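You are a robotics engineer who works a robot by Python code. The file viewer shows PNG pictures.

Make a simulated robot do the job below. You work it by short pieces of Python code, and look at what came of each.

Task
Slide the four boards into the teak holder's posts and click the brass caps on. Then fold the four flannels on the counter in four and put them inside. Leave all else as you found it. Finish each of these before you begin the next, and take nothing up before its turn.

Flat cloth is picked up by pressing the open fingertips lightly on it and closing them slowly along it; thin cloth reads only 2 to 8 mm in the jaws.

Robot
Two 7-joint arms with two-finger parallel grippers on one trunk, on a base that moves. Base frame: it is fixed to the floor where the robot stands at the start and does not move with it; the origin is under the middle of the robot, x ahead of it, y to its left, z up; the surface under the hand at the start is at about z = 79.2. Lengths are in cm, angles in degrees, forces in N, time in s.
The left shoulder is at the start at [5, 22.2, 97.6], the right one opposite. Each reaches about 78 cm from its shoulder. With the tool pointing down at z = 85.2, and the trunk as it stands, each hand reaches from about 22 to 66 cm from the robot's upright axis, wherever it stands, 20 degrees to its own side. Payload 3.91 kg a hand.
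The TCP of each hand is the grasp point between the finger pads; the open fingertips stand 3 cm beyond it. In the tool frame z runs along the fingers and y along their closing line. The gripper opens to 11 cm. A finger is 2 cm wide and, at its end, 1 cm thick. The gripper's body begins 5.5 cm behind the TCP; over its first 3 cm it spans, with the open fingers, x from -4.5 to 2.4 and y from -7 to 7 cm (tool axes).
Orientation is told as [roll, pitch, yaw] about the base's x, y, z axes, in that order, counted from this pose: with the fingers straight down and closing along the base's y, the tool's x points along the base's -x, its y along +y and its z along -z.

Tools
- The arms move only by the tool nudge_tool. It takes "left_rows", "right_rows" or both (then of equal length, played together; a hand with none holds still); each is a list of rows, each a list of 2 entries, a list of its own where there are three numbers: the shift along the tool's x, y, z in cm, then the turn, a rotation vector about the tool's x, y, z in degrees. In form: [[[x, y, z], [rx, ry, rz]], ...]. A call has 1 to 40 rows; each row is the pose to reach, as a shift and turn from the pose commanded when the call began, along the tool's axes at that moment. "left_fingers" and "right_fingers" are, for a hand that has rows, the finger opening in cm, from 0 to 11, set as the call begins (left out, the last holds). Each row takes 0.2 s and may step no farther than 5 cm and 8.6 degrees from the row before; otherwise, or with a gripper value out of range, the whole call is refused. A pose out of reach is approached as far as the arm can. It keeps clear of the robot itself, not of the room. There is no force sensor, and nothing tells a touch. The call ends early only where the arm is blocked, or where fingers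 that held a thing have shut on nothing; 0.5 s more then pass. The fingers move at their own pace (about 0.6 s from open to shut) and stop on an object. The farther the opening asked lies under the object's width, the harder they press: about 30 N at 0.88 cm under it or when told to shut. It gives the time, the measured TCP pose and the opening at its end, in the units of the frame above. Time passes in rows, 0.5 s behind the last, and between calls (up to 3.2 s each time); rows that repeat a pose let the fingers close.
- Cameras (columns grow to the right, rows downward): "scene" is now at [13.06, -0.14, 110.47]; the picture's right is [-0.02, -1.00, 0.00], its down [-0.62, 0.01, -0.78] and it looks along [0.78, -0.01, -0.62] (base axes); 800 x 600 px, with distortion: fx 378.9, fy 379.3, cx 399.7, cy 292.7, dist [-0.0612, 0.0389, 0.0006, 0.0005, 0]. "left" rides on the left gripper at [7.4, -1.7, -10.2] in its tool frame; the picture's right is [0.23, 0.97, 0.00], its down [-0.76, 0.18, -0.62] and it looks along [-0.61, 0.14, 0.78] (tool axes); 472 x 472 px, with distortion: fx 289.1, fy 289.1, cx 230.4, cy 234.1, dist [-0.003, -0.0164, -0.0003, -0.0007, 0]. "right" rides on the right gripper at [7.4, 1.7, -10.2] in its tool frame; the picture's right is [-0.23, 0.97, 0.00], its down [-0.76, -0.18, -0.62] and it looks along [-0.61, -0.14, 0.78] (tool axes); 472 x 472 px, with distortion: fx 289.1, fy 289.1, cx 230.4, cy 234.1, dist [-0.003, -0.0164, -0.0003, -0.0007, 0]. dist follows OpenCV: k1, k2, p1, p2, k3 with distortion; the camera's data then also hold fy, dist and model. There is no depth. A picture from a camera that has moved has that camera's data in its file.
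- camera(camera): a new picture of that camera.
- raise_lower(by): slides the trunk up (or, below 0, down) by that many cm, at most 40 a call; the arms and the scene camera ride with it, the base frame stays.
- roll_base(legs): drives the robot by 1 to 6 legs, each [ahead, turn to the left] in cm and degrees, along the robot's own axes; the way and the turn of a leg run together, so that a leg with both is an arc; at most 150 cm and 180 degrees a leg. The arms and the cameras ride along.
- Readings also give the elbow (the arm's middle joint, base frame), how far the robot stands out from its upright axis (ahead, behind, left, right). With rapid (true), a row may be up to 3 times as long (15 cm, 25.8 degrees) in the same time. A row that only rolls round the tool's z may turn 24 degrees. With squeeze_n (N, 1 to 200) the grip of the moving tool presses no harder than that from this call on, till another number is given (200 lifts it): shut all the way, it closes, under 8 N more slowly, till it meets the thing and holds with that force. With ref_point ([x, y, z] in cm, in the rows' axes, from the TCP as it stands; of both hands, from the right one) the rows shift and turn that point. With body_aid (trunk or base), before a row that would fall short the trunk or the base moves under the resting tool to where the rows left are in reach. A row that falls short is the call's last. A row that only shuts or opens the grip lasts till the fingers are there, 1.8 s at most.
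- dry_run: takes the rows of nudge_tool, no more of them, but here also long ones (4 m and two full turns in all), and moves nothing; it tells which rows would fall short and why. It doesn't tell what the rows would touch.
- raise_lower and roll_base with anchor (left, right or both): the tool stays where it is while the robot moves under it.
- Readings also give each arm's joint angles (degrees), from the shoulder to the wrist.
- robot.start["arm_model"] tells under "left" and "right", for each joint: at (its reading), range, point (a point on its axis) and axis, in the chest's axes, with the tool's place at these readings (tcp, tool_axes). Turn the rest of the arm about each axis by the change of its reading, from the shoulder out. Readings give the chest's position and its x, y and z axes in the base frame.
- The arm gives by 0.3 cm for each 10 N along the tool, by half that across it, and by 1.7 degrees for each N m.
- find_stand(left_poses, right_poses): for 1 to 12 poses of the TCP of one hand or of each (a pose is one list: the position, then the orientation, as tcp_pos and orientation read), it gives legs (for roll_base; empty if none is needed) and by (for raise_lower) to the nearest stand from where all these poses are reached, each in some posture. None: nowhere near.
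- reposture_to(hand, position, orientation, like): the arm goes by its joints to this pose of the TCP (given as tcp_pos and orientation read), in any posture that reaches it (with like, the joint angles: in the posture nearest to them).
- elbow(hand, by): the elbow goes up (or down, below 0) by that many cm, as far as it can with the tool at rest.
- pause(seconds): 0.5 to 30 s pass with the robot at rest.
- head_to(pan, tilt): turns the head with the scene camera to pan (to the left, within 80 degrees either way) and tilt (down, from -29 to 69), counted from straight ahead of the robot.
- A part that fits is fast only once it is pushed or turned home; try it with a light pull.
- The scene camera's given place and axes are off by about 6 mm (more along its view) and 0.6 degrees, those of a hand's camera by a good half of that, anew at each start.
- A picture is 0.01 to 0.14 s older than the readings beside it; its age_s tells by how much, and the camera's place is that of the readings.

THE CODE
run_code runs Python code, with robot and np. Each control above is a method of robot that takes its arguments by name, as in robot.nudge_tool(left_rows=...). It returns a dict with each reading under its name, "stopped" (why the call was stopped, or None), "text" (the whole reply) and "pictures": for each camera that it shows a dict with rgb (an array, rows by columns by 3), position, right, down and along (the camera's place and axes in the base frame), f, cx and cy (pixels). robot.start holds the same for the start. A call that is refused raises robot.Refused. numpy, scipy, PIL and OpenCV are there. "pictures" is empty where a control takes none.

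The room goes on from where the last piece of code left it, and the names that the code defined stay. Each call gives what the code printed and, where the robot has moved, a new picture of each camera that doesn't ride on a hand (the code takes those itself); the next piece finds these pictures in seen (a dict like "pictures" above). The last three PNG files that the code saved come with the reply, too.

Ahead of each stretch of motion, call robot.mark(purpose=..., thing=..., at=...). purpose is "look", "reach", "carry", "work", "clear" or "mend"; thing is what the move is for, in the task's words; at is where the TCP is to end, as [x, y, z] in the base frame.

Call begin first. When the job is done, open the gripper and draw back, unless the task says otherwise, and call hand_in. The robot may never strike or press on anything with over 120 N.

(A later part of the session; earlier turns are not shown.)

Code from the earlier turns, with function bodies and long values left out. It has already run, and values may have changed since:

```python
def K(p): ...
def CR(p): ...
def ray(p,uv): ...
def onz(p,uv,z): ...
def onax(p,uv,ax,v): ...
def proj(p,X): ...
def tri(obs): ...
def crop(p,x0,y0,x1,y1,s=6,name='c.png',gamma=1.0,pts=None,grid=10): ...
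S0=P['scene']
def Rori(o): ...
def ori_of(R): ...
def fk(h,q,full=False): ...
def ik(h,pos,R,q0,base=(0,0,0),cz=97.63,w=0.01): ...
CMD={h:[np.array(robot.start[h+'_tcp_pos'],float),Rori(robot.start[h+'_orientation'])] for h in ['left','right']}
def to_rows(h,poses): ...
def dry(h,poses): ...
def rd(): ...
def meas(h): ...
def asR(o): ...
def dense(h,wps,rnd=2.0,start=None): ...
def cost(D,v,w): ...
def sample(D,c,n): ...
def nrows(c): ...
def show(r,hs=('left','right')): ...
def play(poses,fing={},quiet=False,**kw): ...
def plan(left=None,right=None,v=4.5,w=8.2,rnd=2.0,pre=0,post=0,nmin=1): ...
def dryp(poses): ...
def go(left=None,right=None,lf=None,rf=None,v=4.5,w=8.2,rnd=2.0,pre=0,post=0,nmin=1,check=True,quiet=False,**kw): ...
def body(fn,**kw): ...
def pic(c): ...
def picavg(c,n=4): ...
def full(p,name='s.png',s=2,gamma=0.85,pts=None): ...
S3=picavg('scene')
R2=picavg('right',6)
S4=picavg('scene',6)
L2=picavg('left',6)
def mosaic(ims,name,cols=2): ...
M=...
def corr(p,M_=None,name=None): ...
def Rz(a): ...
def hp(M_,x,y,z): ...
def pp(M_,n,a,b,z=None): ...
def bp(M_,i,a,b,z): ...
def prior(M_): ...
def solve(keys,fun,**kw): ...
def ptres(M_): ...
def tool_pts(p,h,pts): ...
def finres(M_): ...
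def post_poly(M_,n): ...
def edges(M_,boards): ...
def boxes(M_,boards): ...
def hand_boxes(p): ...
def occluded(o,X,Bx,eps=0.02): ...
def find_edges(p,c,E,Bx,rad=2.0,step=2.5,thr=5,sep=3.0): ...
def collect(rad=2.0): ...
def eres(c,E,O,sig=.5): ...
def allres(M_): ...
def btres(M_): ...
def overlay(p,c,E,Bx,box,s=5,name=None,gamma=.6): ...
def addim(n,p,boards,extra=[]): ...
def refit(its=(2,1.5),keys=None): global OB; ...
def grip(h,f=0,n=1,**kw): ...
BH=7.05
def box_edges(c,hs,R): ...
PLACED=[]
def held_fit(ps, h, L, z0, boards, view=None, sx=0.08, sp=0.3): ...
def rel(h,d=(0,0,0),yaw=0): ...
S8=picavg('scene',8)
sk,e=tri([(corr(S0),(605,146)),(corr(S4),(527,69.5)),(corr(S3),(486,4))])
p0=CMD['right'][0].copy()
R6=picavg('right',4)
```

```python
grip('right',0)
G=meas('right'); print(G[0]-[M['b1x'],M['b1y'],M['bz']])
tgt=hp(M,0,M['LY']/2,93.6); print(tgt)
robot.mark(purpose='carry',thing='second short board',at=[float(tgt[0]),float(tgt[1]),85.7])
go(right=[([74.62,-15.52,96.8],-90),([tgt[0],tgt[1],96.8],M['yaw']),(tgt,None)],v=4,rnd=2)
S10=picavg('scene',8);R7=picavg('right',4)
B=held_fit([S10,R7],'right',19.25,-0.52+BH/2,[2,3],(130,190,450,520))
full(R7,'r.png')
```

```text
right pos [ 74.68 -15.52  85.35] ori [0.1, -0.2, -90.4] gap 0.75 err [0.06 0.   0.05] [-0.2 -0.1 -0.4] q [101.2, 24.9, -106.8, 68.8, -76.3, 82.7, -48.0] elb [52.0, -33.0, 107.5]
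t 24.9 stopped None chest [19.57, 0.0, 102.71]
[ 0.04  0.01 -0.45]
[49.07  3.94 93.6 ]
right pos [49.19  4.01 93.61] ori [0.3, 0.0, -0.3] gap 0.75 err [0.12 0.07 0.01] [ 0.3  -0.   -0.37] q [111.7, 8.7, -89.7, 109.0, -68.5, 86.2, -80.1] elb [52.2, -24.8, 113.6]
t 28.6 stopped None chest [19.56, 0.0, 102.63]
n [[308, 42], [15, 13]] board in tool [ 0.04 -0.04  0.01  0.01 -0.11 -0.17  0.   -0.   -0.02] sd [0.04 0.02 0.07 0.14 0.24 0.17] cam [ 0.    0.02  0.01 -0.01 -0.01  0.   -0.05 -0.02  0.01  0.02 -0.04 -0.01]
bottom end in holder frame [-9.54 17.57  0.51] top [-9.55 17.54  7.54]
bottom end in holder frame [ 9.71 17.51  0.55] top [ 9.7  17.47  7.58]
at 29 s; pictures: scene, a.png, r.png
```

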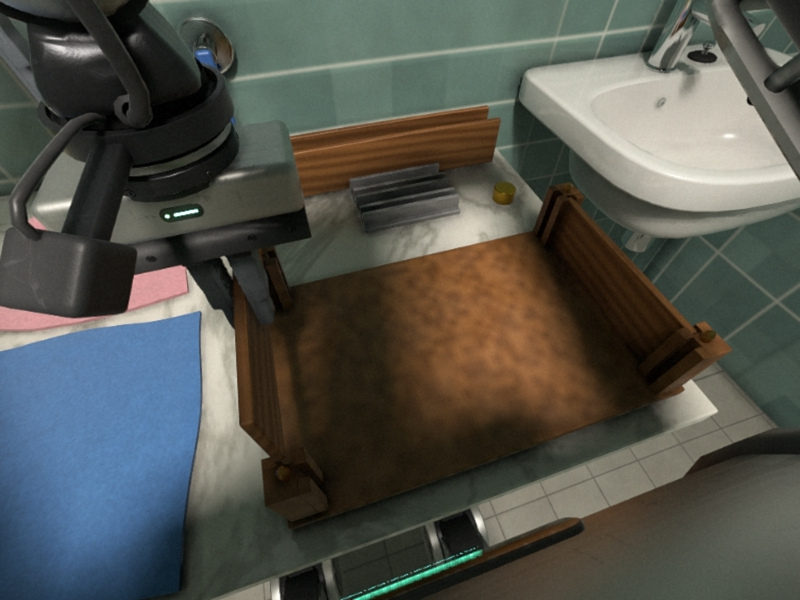

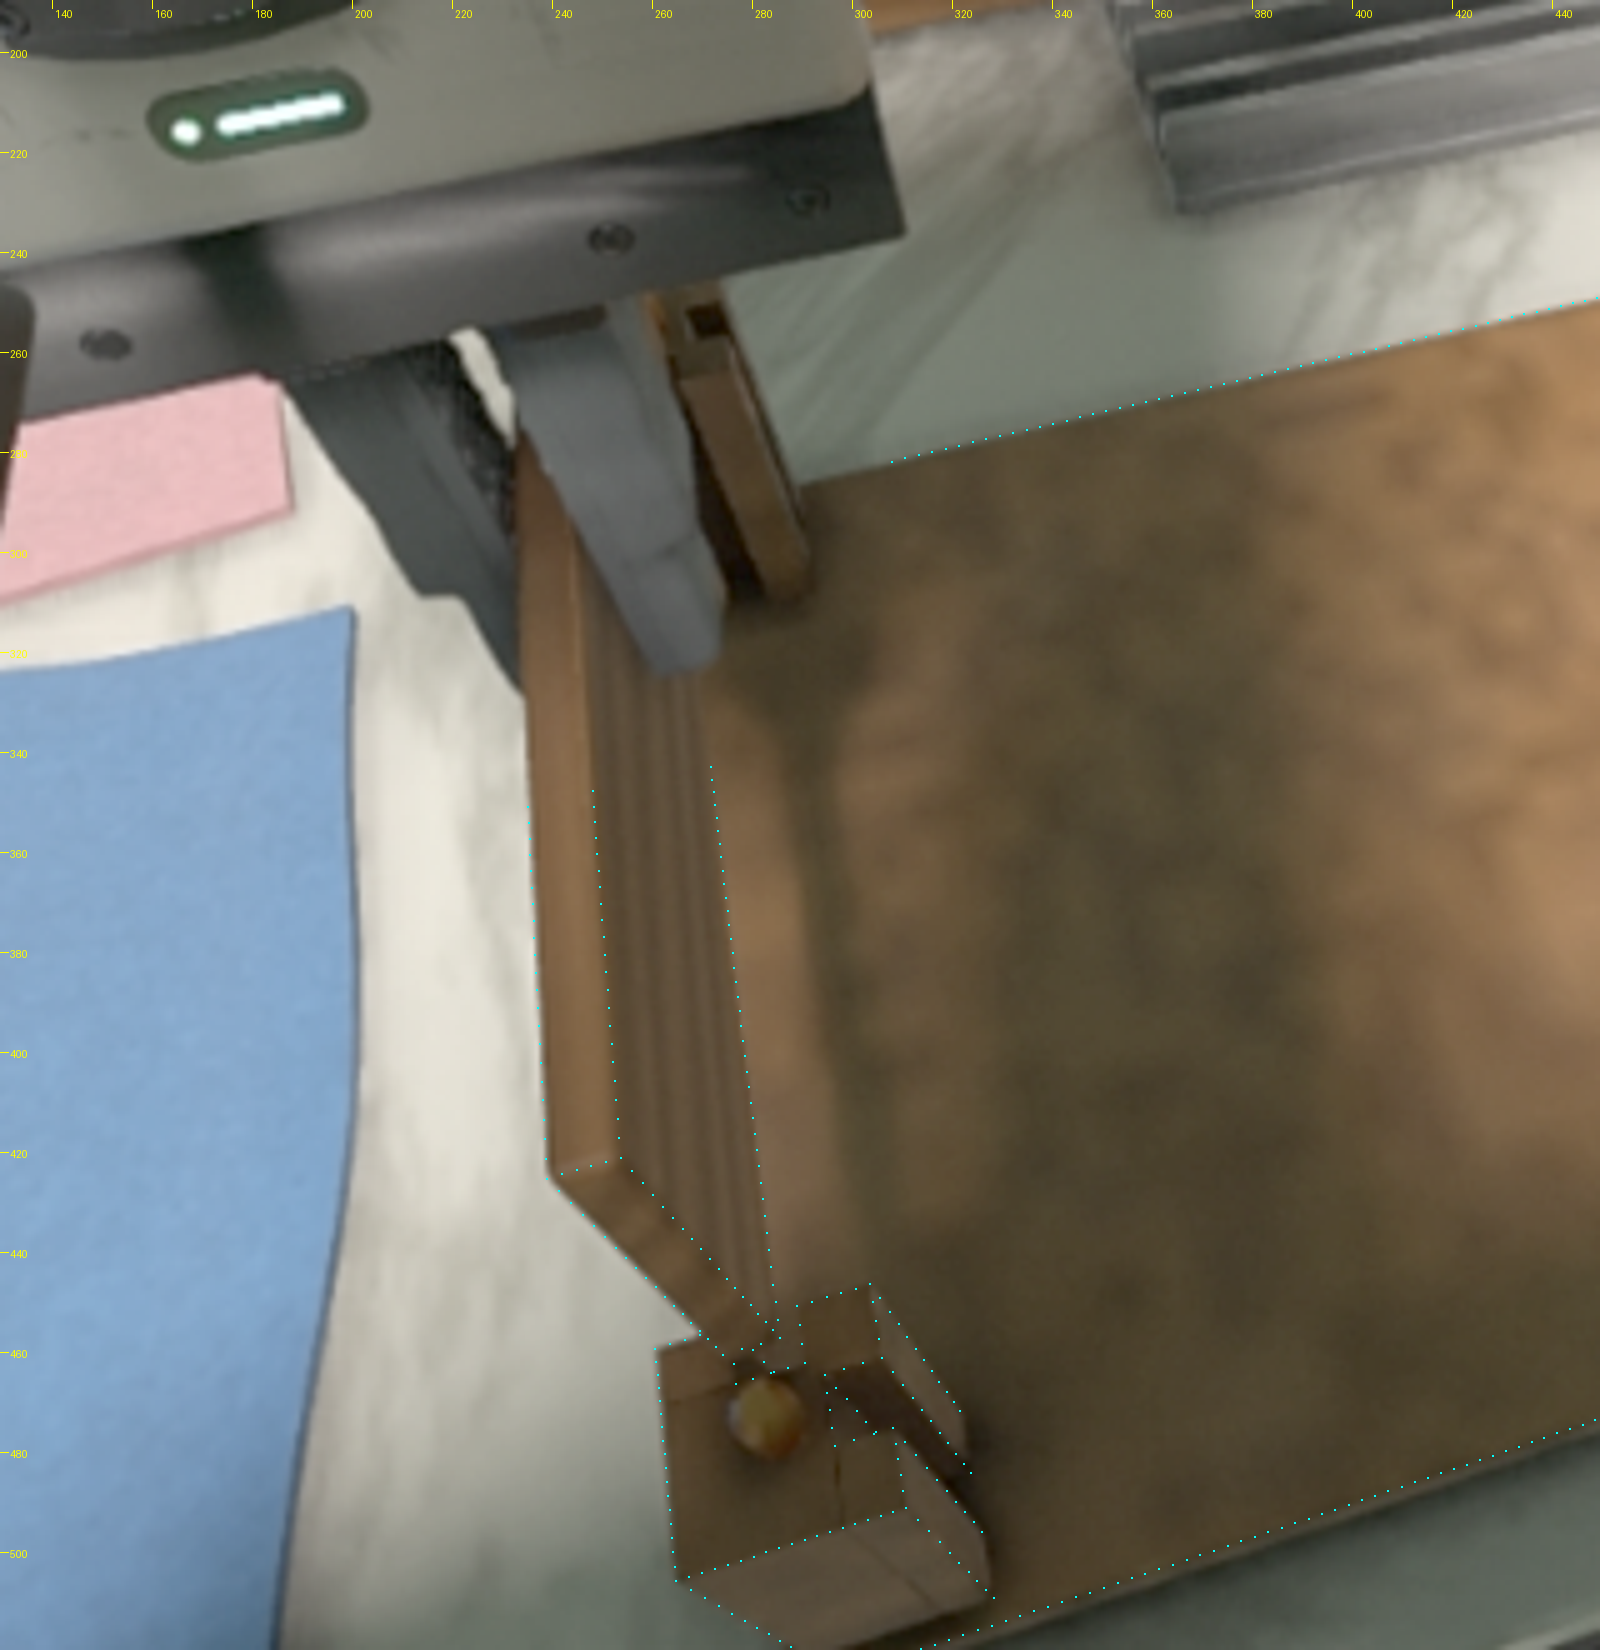

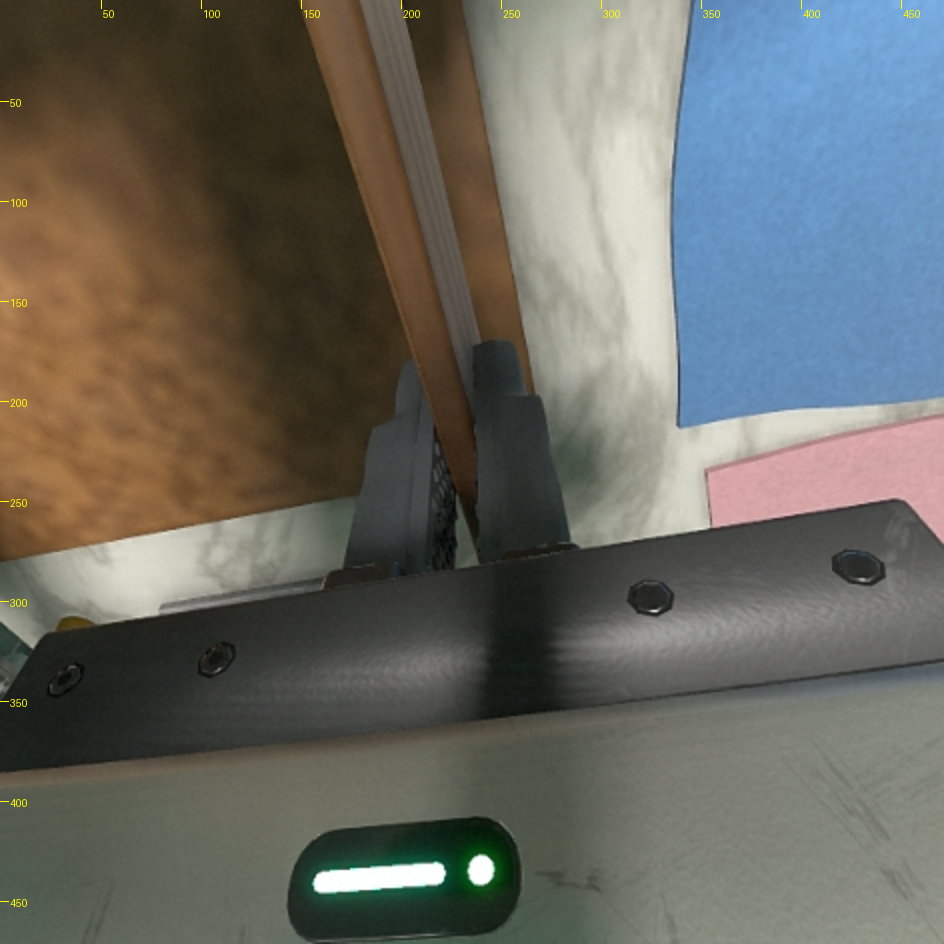

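```python
robot.mark(purpose='work',thing='second short board into the left posts',at=[49.05,3.9,85.7])
go(right=[rel('right',(-0.05,-0.04,-0.2),0.12),rel('right',(-0.05,-0.04,-1.05),0.12)],v=0.4,rnd=0.1)
S10=picavg('scene',8);R7=picavg('right',4)
B=held_fit([S10,R7],'right',19.25,-0.52+BH/2,[2,3],(190,290,370,520),sp=1)
```

```text
right pos [49.09  3.95 92.58] ori [0.2, 0.0, -0.4] gap 0.75 err [0.07 0.05 0.03] [ 0.2  -0.   -0.59] q [110.8, 8.7, -90.6, 109.9, -69.8, 85.3, -79.4] elb [52.4, -24.8, 113.1]
t 30.1 stopped None chest [19.57, 0.0, 102.62]
n [[302, 36], [15, 13]] board in tool [ 0.01 -0.03  0.01  0.03 -0.24 -0.15  0.    0.01 -0.02] sd [0.04 0.02 0.09 0.15 0.42 0.18] cam [-0.    0.02 -0.   -0.01 -0.   -0.   -0.06 -0.01  0.01  0.02 -0.05 -0.01]
bottom end in holder frame [-9.6  17.53 -0.54] top [-9.63 17.51  6.49]
bottom end in holder frame [ 9.65 17.42 -0.46] top [ 9.62 17.4   6.57]
at 30 s; pictures: scene, a.png
```

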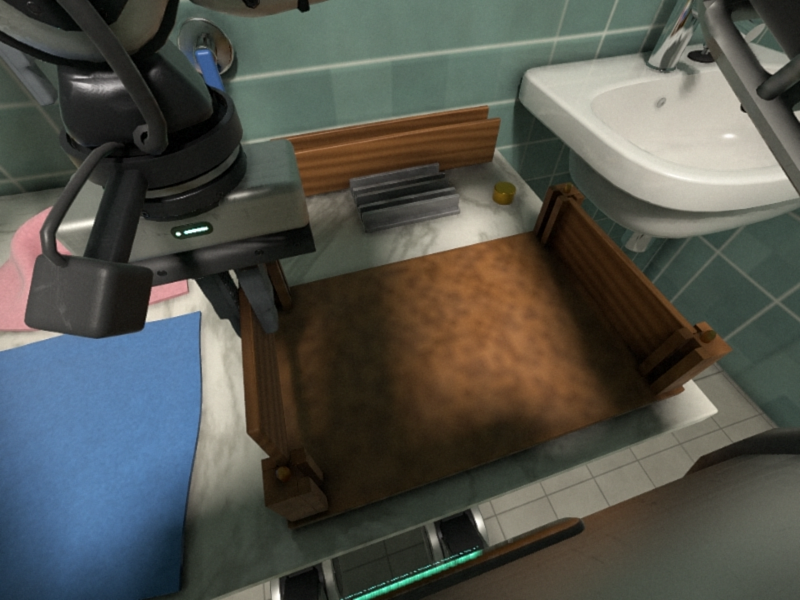

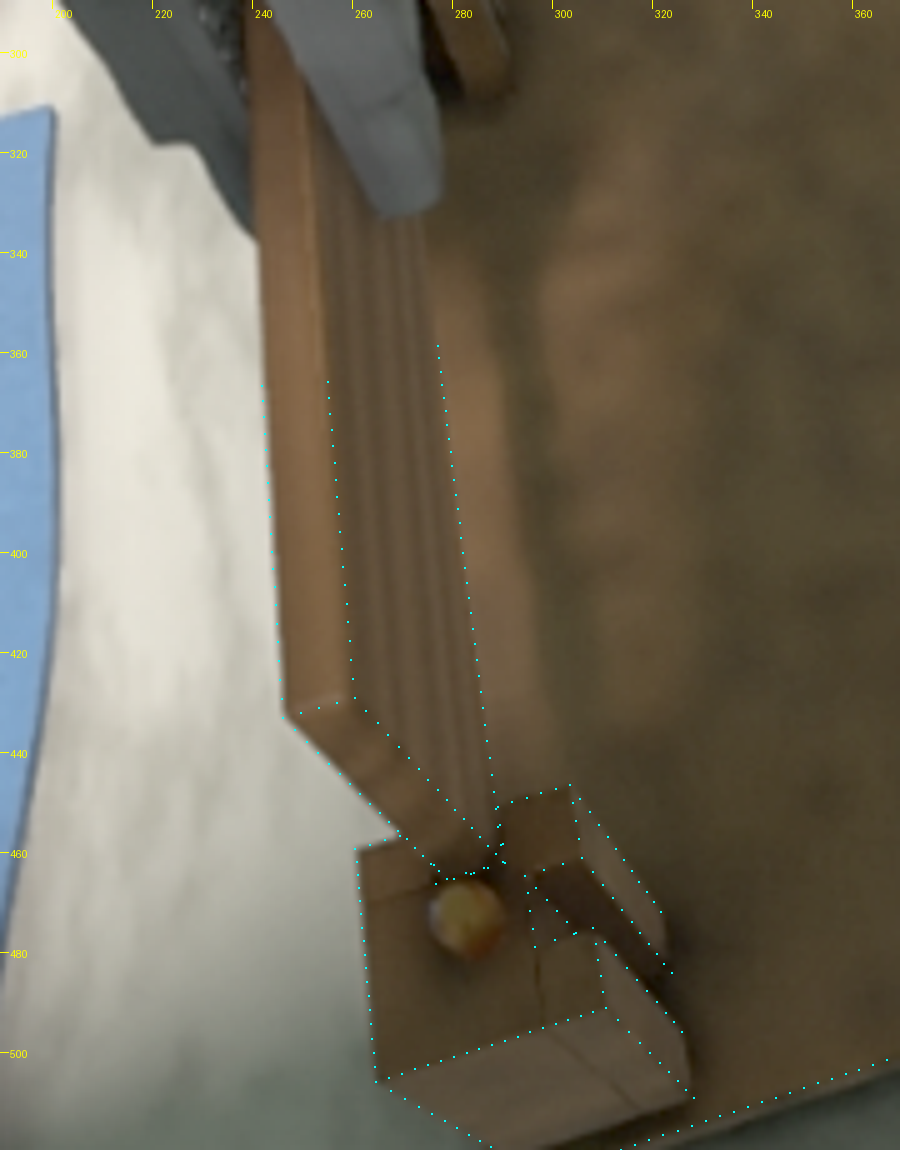

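```python
go(right=[(CMD['right'][0]*[1,1,0]+[0,0,85.45],None)],v=1.3)
S10=picavg('scene',8);R7=picavg('right',4)
B=held_fit([S10,R7],'right',19.25,-0.52+BH/2,[2,3],sp=1)
for x in [78.66,82.64]:
    print(dry('right',[([49,4,94],Rori([0,0,0])),([x-6,-15.5,93],Rori([0,0,-90])),([x,-15.5,90.5],Rori([0,0,-90])),([x,-15.5,85.3],Rori([0,0,-90])),([x,-15.5,89],Rori([0,0,-90]))]))
```

```text
right pos [49.09  4.02 85.75] ori [0.2, -0.2, 0.1] gap 0.75 err [0.07 0.12 0.3 ] [ 0.2  -0.2  -0.09] q [104.2, 7.5, -97.8, 112.4, -79.2, 79.2, -77.2] elb [53.5, -24.1, 109.7]
t 31.9 stopped None chest [19.53, -0.01, 102.64]
n [[297, 5], [6, 12]] board in tool [-0.   -0.06  0.01  0.11 -0.18 -0.05 -0.    0.03 -0.  ] sd [0.16 0.03 0.11 0.18 0.8  0.19] cam [-0.    0.03  0.01 -0.01 -0.01  0.   -0.05  0.01  0.01 -0.01 -0.03 -0.02]
bottom end in holder frame [-9.57 17.5  -7.4 ] top [-9.62 17.49 -0.35]
bottom end in holder frame [ 9.68 17.52 -7.27] top [ 9.63 17.51 -0.23]
every row is in reach
every row is in reach
at 32 s; pictures: scene
```

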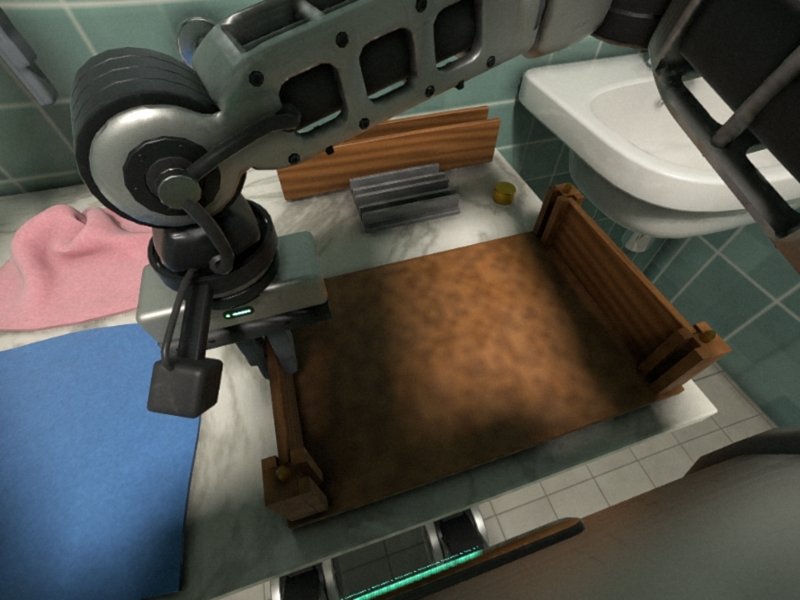

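```python
ZC=78.2
print([onz(corr(S4),uv,ZC) for uv in [(100,181),(200,163),(260,152)]],onz(corr(R2),(410,176),ZC),onz(corr(R2),(432,5),ZC),onz(corr(L2),(200,246),ZC))
PLACED.append((hp(M,0,M['LY']/2,82.75),np.array([19.25,.76,7.05])/2,Rz(M['yaw'])))
robot.mark(purpose='clear',thing='second short board',at=[49.05,3.9,93])
p0=CMD['right'][0].copy()
grip('right',2.6,quiet=True)
robot.mark(purpose='reach',thing='first long board',at=[78.64,-15.49,85.3])
go(right=[([p0[0],p0[1],94],None),([78.62,-15.48,93],-89.8),([78.62,-15.48,85.3],-89.8)],v=4,rnd=2.5)
R8=picavg('right',4)
full(R8,'r.png')
```

```text
[array([93.28, 29.18, 78.2 ]), array([93.46, 13.78, 78.2 ]), array([93.59,  3.86, 78.2 ])] [ 93.9 -35.1  78.2] [ 93.51 -12.92  78.2 ] [94.5  24.24 78.2 ]
right pos [ 78.61 -15.52  85.36] ori [-0.1, -0.1, -89.9] gap 2.64 err [-0.01 -0.04  0.06] [-0.1  0.1 -0.1] q [98.3, 17.3, -105.3, 51.4, -75.8, 85.2, -57.7] elb [53.3, -29.3, 106.3]
t 36.3 stopped None chest [19.56, 0.0, 102.65]
at 36 s; pictures: scene, r.png
```

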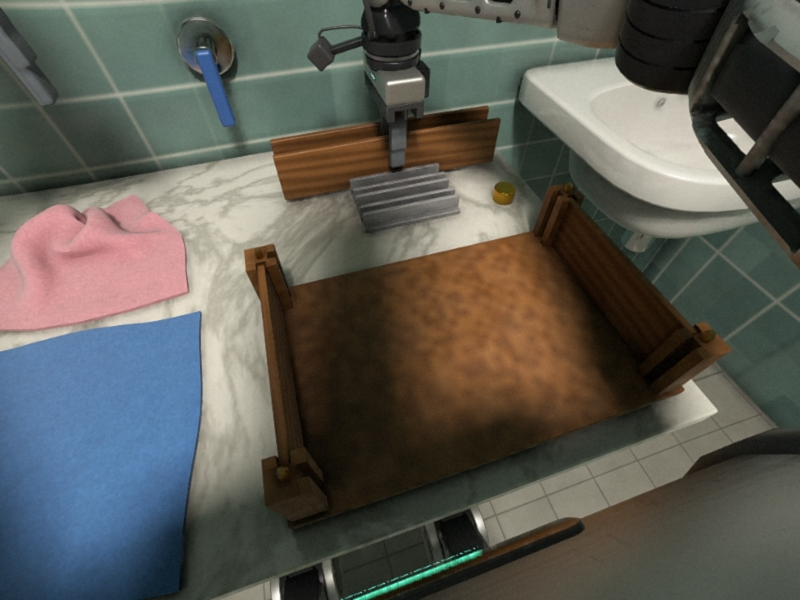

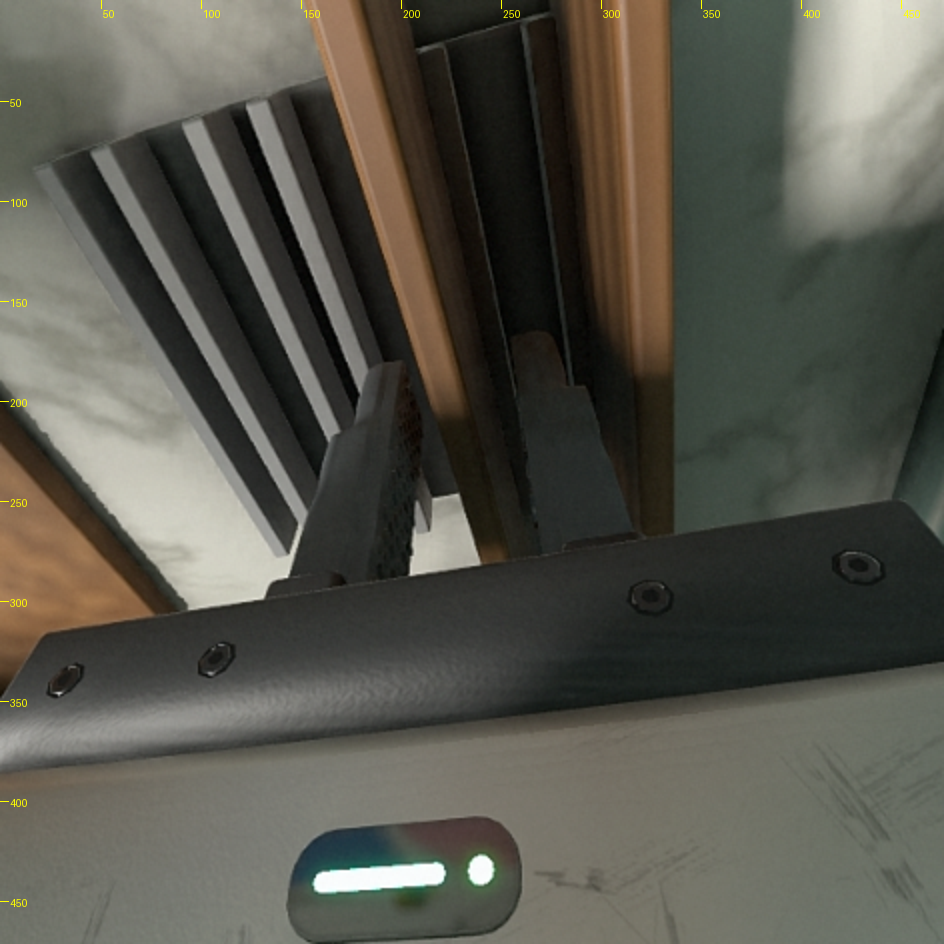

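```python
grip('right',0)
G=meas('right'); print(G[0]-[M['b2x'],M['b2y'],M['bz']])
tgt=hp(M,M['LX']/2,-0.04,93.6); print(tgt)
robot.mark(purpose='carry',thing='first long board',at=[float(tgt[0]),float(tgt[1]),85.7])
go(right=[([78.62,-15.48,91],None),([72,-15,96.5],None),([tgt[0],tgt[1],96.5],-90+M['yaw']+0.1),(tgt,None)],v=3.5,rnd=2)
S11=picavg('scene',8);R9=picavg('right',4)
B=held_fit([S11,R9],'right',33.27,-0.52+BH/2,[3],(180,90,640,300))
```

```text
right pos [ 78.62 -15.55  85.34] ori [0.0, -0.1, -90.0] gap 0.75 err [ 0.   -0.07  0.04] [-0.1 -0.  -0.2] q [98.3, 17.4, -105.3, 51.4, -75.8, 85.1, -57.7] elb [53.3, -29.3, 106.3]
t 36.8 stopped None chest [19.57, 0.0, 102.64]
[-0.04 -0.07 -0.46]
[ 59.59 -13.56  93.6 ]
right pos [ 59.53 -13.53  93.61] ori [-0.1, -0.1, -90.0] gap 0.77 err [-0.06  0.03  0.01] [-0.1   0.1  -0.17] q [116.5, 38.8, -102.9, 108.7, -69.3, 87.6, -22.9] elb [46.6, -39.3, 113.21]
t 39.4 stopped None chest [19.58, 0.0, 102.68]
n [[320, 55], [21, 3]] board in tool [ 0.04  0.01  0.01 -0.13  0.05 -0.02 -0.   -0.   -0.03] sd [0.03 0.03 0.03 0.32 0.14 0.15] cam [ 0.    0.02  0.    0.   -0.01  0.01  0.    0.01  0.   -0.04 -0.04  0.04]
bottom end in holder frame [10.46 16.66  0.52] top [10.45 16.66  7.54]
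bottom end in holder frame [ 10.43 -16.61   0.55] top [ 10.43 -16.61   7.57]
at 39 s; pictures: scene, a.png
```

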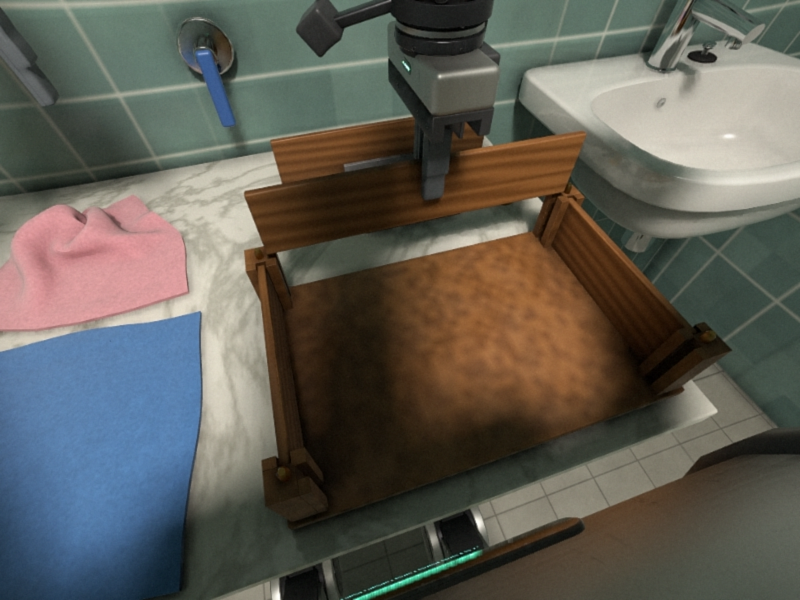

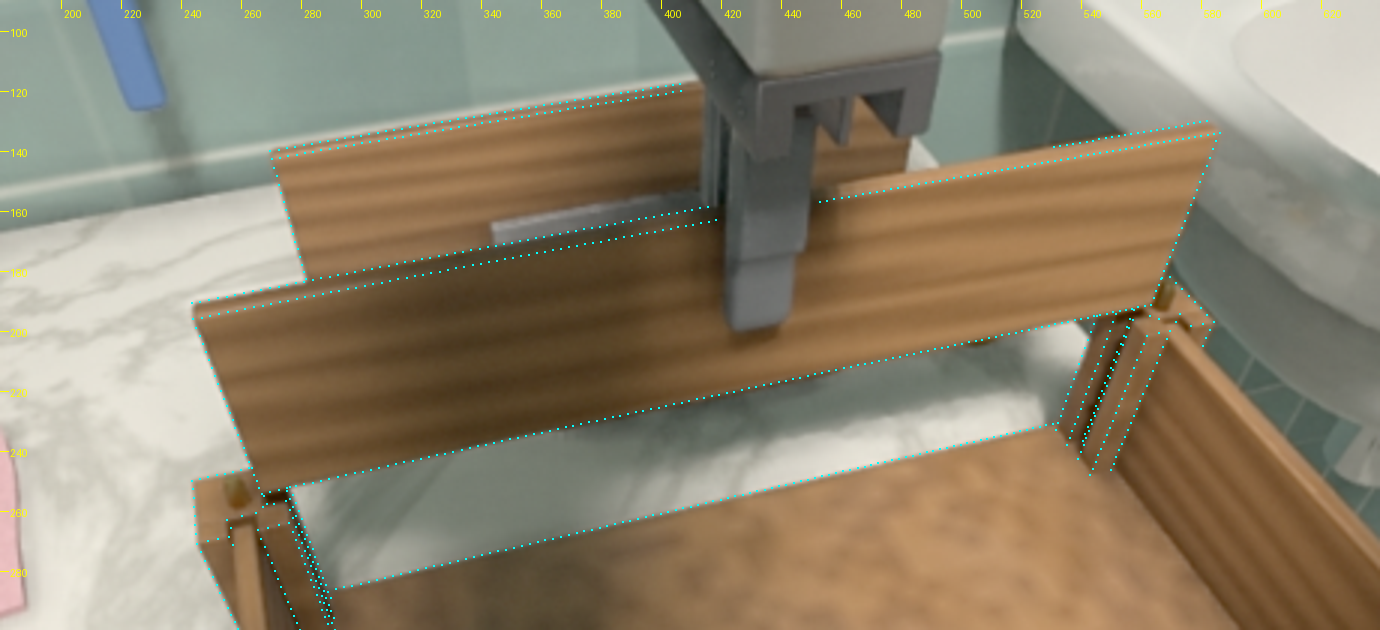

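```python
robot.mark(purpose='work',thing='first long board into the far posts',at=[59.6,-13.57,85.7])
go(right=[rel('right',(0.03,-0.01,-0.2),0.0),rel('right',(0.03,-0.01,-1.05),0.0)],v=0.4,rnd=0.1)
S11=picavg('scene',8);R9=picavg('right',4)
B=held_fit([S11,R9],'right',33.27,-0.52+BH/2,[3],(180,90,640,300),sp=1)
```

```text
right pos [ 59.63 -13.54  92.59] ori [0.0, 0.0, -90.0] gap 0.77 err [0.01 0.03 0.04] [ 0.    0.   -0.17] q [116.5, 38.6, -104.7, 109.1, -69.9, 85.8, -23.0] elb [46.7, -39.3, 113.0]
t 40.3 stopped None chest [19.57, 0.0, 102.6]
n [[326, 54], [13, 3]] board in tool [ 0.03 -0.01 -0.01 -0.1  -0.03 -0.03  0.   -0.01 -0.04] sd [0.03 0.03 0.03 0.33 0.16 0.17] cam [ 0.    0.03 -0.01  0.   -0.01  0.01  0.    0.01 -0.01 -0.   -0.01 -0.02]
bottom end in holder frame [10.54 16.65 -0.46] top [10.53 16.66  6.54]
bottom end in holder frame [ 10.52 -16.62  -0.45] top [ 10.51 -16.62   6.56]
at 40 s; pictures: scene, a.png
```

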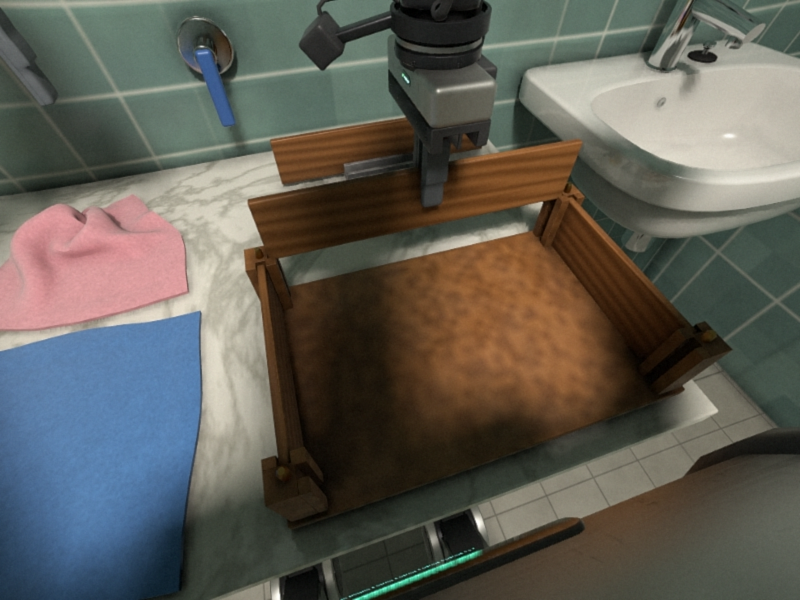

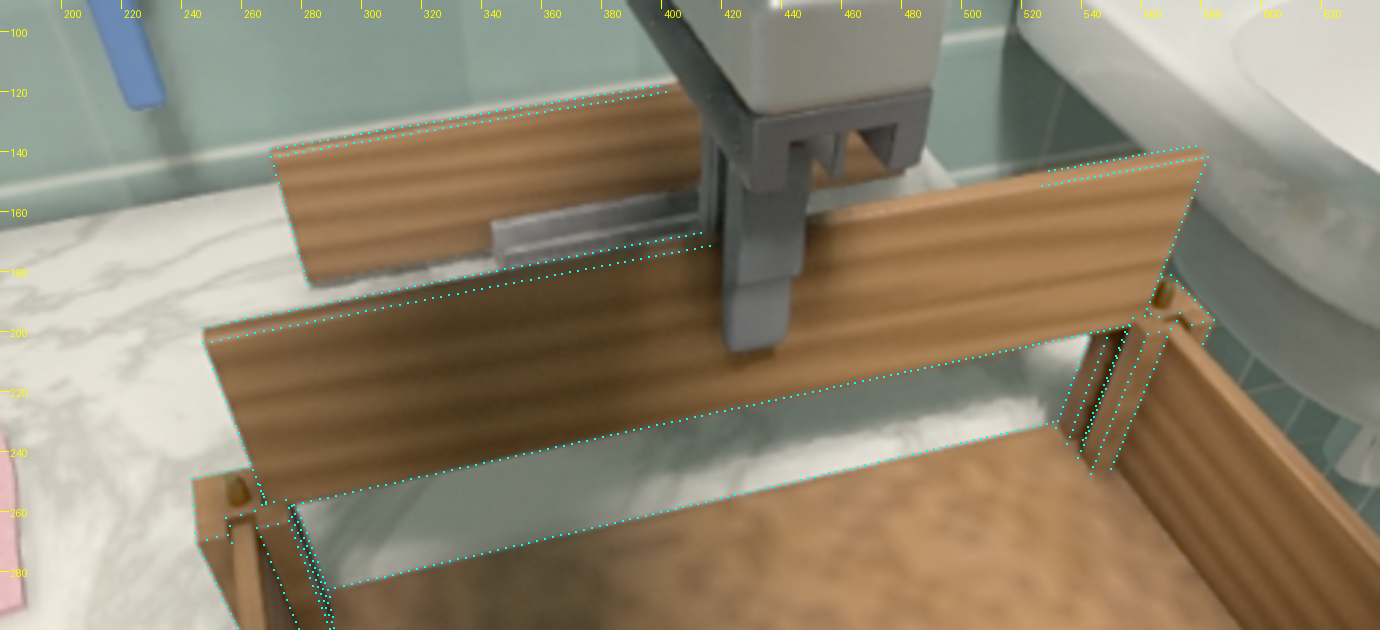

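```python
go(right=[(CMD['right'][0]*[1,1,0]+[-0.02,0,85.45],None)],v=1.3)
z=meas('right')[0][2]
B=held_fit([picavg('scene',6),picavg('right',4)],'right',33.27,-0.52+BH/2,[3],sp=1)
if z<85.85:
    PLACED.append((hp(M,M['LX']/2,0,82.75),np.array([.76,33.27,7.05])/2,Rz(M['yaw'])))
    robot.mark(purpose='clear',thing='first long board',at=[59.6,-13.57,92])
    p0=CMD['right'][0].copy()
    grip('right',2.6,quiet=True)
    robot.mark(purpose='reach',thing='last long board',at=[82.62,-15.49,85.3])
    go(right=[([p0[0],p0[1],92],None),([82.62,-15.46,91],-89.8),([82.62,-15.46,85.3],-89.8)],v=3.5,rnd=1.5)
    R8=picavg('right',4)
    full(R8,'r.png')
```

```text
right pos [ 59.59 -13.51  85.72] ori [0.0, 0.0, -89.9] gap 0.77 err [-0.01  0.06  0.27] [ 0.    0.   -0.07] q [109.0, 38.7, -108.6, 111.7, -78.5, 78.7, -20.6] elb [47.9, -39.3, 110.0]
t 42.2 stopped None chest [19.53, 0.0, 102.63]
n [[330, 24], [4, 3]] board in tool [-0.04 -0.05 -0.01 -0.08  0.04  0.01  0.    0.01 -0.02] sd [0.11 0.04 0.05 0.35 0.24 0.21] cam [ 0.    0.02  0.01 -0.01 -0.01  0.02 -0.05  0.01  0.01 -0.01 -0.03 -0.02]
bottom end in holder frame [10.45 16.61 -7.33] top [10.44 16.61 -0.29]
bottom end in holder frame [ 10.46 -16.66  -7.35] top [ 10.46 -16.66  -0.32]
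right pos [ 82.57 -15.49  85.38] ori [0.0, -0.1, -89.9] gap 2.57 err [-0.05 -0.03  0.08] [-0.1 -0.  -0.1] q [94.3, 2.4, -105.7, 19.1, -74.1, 89.0, -74.1] elb [54.3, -21.5, 104.3]
t 45.7 stopped None chest [19.56, 0.0, 102.6]
at 46 s; pictures: scene, r.png
```

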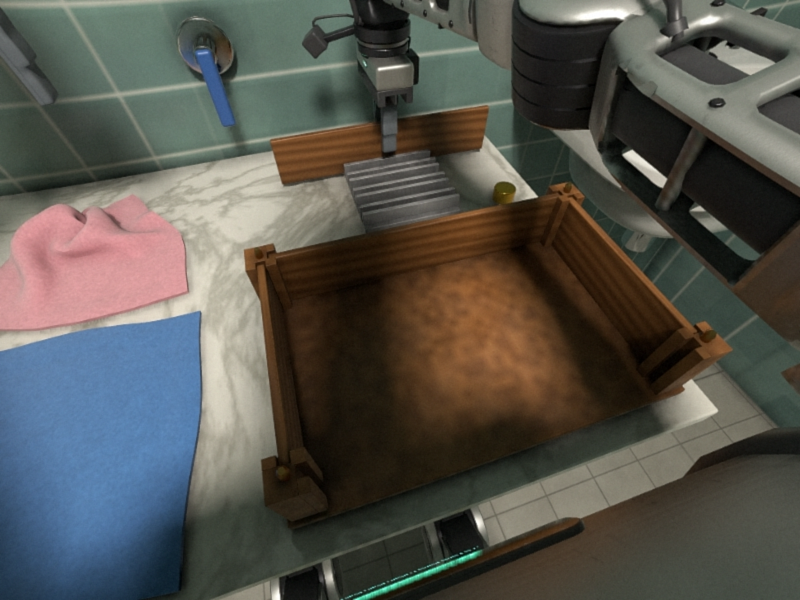

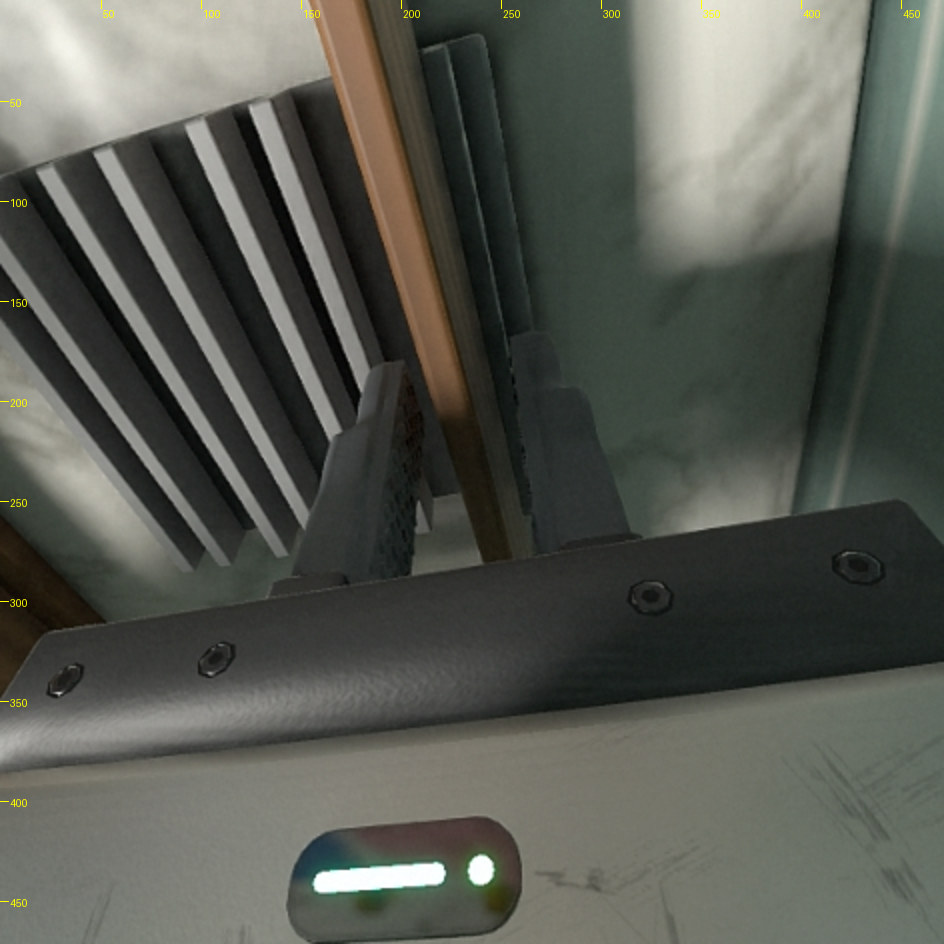

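```python
grip('right',0)
G=meas('right'); print(G[0]-[M['b3x'],M['b3y'],M['bz']])
tgt=hp(M,-M['LX']/2,-0.02,93.6); print(tgt)
robot.mark(purpose='carry',thing='last long board',at=[float(tgt[0]),float(tgt[1]),85.7])
go(right=[([82.62,-15.46,89.5],None),([72,-15,96.5],None),([tgt[0]+10,tgt[1],96.5],-90+M['yaw']+0.1)],v=3.5,rnd=1.5)
body('roll_base',legs=[[-10,0]])
go(right=[([tgt[0],tgt[1],95.5],-90+M['yaw']+0.1),(tgt,None)],v=1.5,rnd=.5)
S12=picavg('scene',8);R10=picavg('right',4)
B=held_fit([S12,R10],'right',33.27,-0.48+BH/2,[],(200,130,700,420))
```

```text
right pos [ 82.57 -15.5   85.33] ori [0.0, -0.1, -89.9] gap 0.77 err [-0.05 -0.04  0.03] [-0.1 -0.  -0.1] q [94.3, 2.4, -105.7, 19.1, -74.1, 89.0, -74.1] elb [54.3, -21.5, 104.3]
t 46.3 stopped None chest [19.57, 0.0, 102.6]
[-0.07 -0.01 -0.47]
[ 38.59 -13.57  93.6 ]
right pos [ 48.52 -13.52  96.53] ori [0.1, -0.1, -89.9] gap 0.77 err [-0.07  0.05  0.03] [-0.1  -0.1  -0.07] q [126.3, 44.9, -98.4, 129.6, -59.3, 87.8, -7.9] elb [42.9, -41.8, 115.6]
t 49.6 stopped None chest [19.57, -0.0, 102.56]
left pos [ 62.37  23.99 101.33] ori [0.0, 0.0, 0.1] gap 11.0 err [0.06 0.01 0.02] [-0.1 -0.   0.1] q [121.0, 33.4, -109.8, 67.1, -65.9, 98.4, -148.9] elb [37.1, 37.0, 115.3]
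right pos [ 38.58 -13.51  96.53] ori [0.0, -0.1, -89.9] gap 0.77 err [-0.07  0.05  0.03] [-0.1  -0.1  -0.07] q [126.3, 44.8, -98.4, 129.5, -59.3, 87.8, -8.0] elb [32.9, -41.8, 115.6]
t 50.9 stopped None chest [9.6, -0.0, 102.56]
[9.09, 0.65, 0.0] [1.0, 0.0, 0.0003] [57.0, 29.0, 44.0, 48.0]
right pos [ 38.68 -13.54  93.67] ori [0.0, -0.1, -89.9] gap 0.77 err [0.09 0.03 0.07] [-0.1  -0.   -0.07] q [122.9, 45.0, -100.7, 131.8, -64.2, 84.9, -6.6] elb [33.6, -41.9, 114.4]
t 52.5 stopped None chest [9.57, -0.0, 102.56]
n [[188, 52], [11, 3]] board in tool [-0.03 -0.01 -0.02 -0.08 -0.03  0.08  0.01 -0.   -0.01] sd [0.03 0.03 0.04 0.26 0.17 0.12] cam [ 0.01  0.   -0.01 -0.01 -0.    0.   -0.01  0.01  0.01 -0.01 -0.02  0.01]
bottom end in holder frame [-10.4   16.6    0.53] top [-10.41  16.62   7.58]
bottom end in holder frame [-10.43 -16.67   0.61] top [-10.44 -16.66   7.66]
at 52 s; pictures: scene, a.png
```

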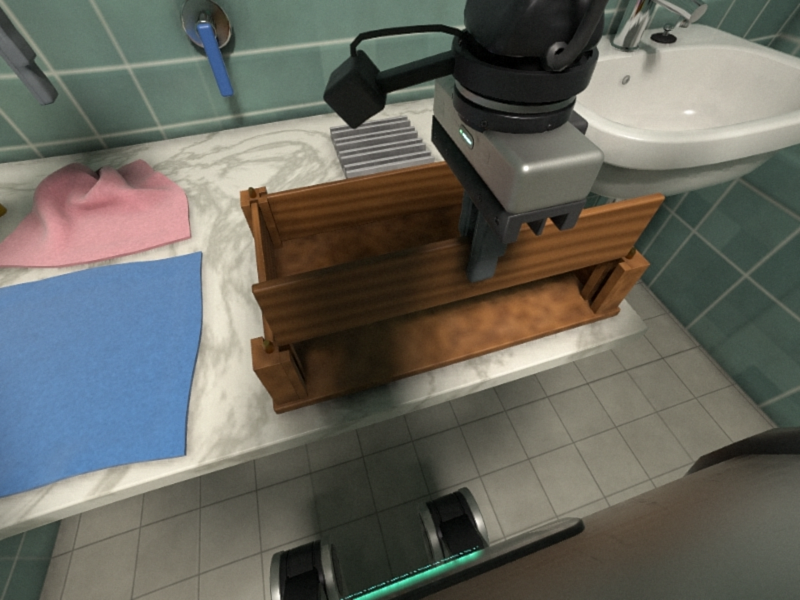

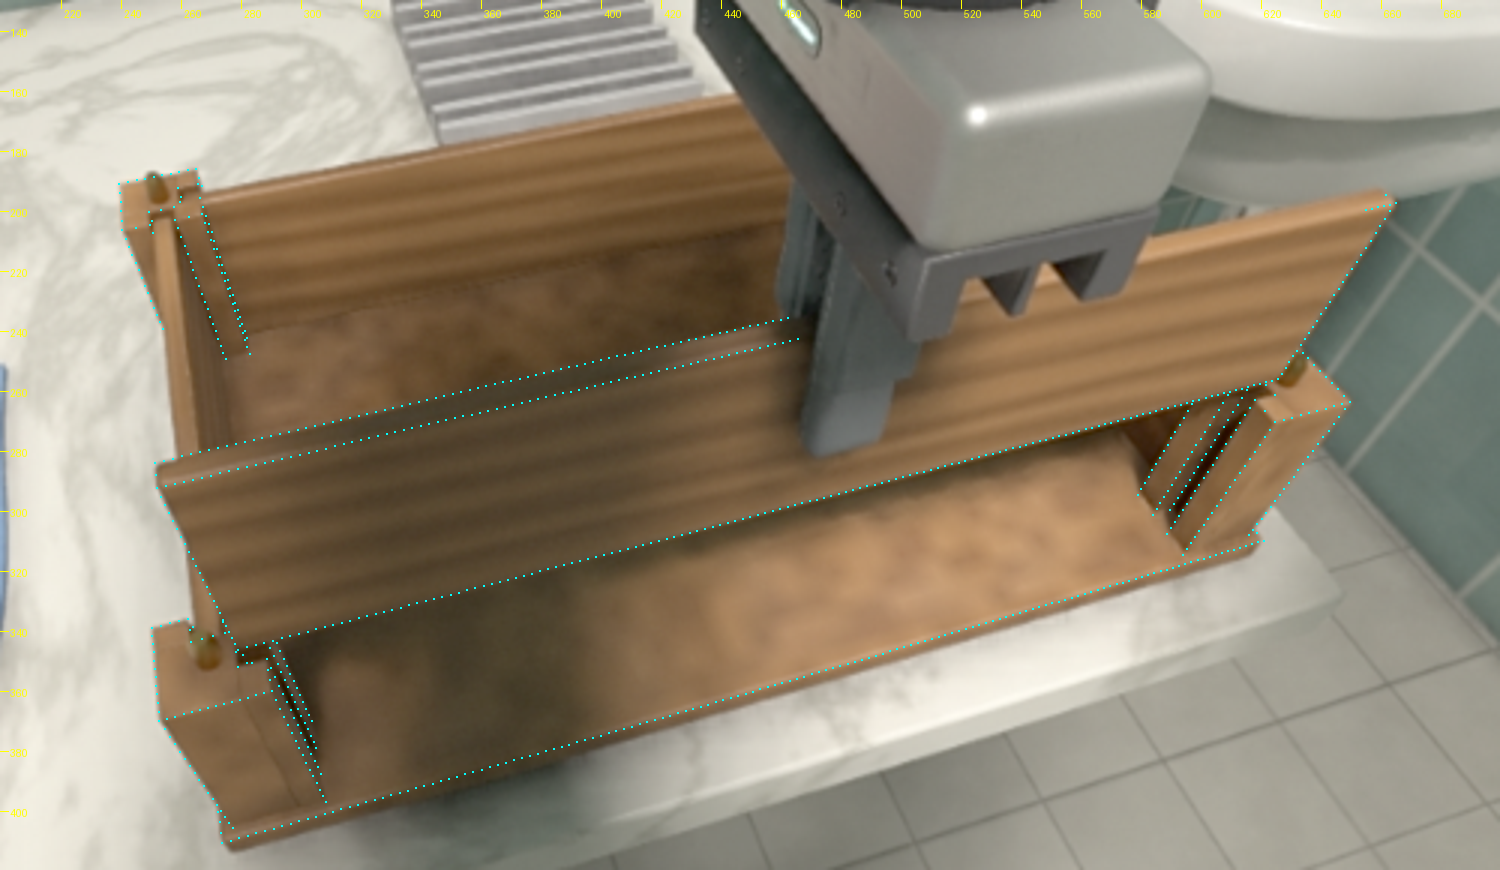

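```python
robot.mark(purpose='work',thing='last long board into the near posts',at=[38.58,-13.53,85.7])
go(right=[rel('right',(-0.07,0.02,-0.2),0.0),rel('right',(-0.07,0.02,-1.1),0.0)],v=0.4,rnd=0.1)
S12=picavg('scene',8);R10=picavg('right',4)
B=held_fit([S12,R10],'right',33.27,-0.48+BH/2,[],(200,130,700,420),sp=1)
```

```text
right pos [ 38.61 -13.52  92.48] ori [0.0, -0.1, -89.9] gap 0.77 err [ 0.09  0.03 -0.02] [-0.1  -0.   -0.07] q [121.5, 45.0, -101.6, 132.9, -66.3, 83.6, -5.8] elb [33.9, -41.9, 113.9]
t 53.4 stopped None chest [9.57, -0.0, 102.56]
n [[184, 49], [5, 3]] board in tool [-0.04  0.   -0.04 -0.13 -0.06  0.04  0.    0.   -0.01] sd [0.03 0.03 0.05 0.28 0.23 0.14] cam [ 0.01 -0.   -0.01 -0.01 -0.    0.   -0.01  0.    0.   -0.   -0.   -0.01]
bottom end in holder frame [-10.47  16.61  -0.64] top [-10.48  16.63   6.4 ]
bottom end in holder frame [-10.47 -16.66  -0.54] top [-10.49 -16.64   6.5 ]
at 53 s; pictures: scene, a.png
```

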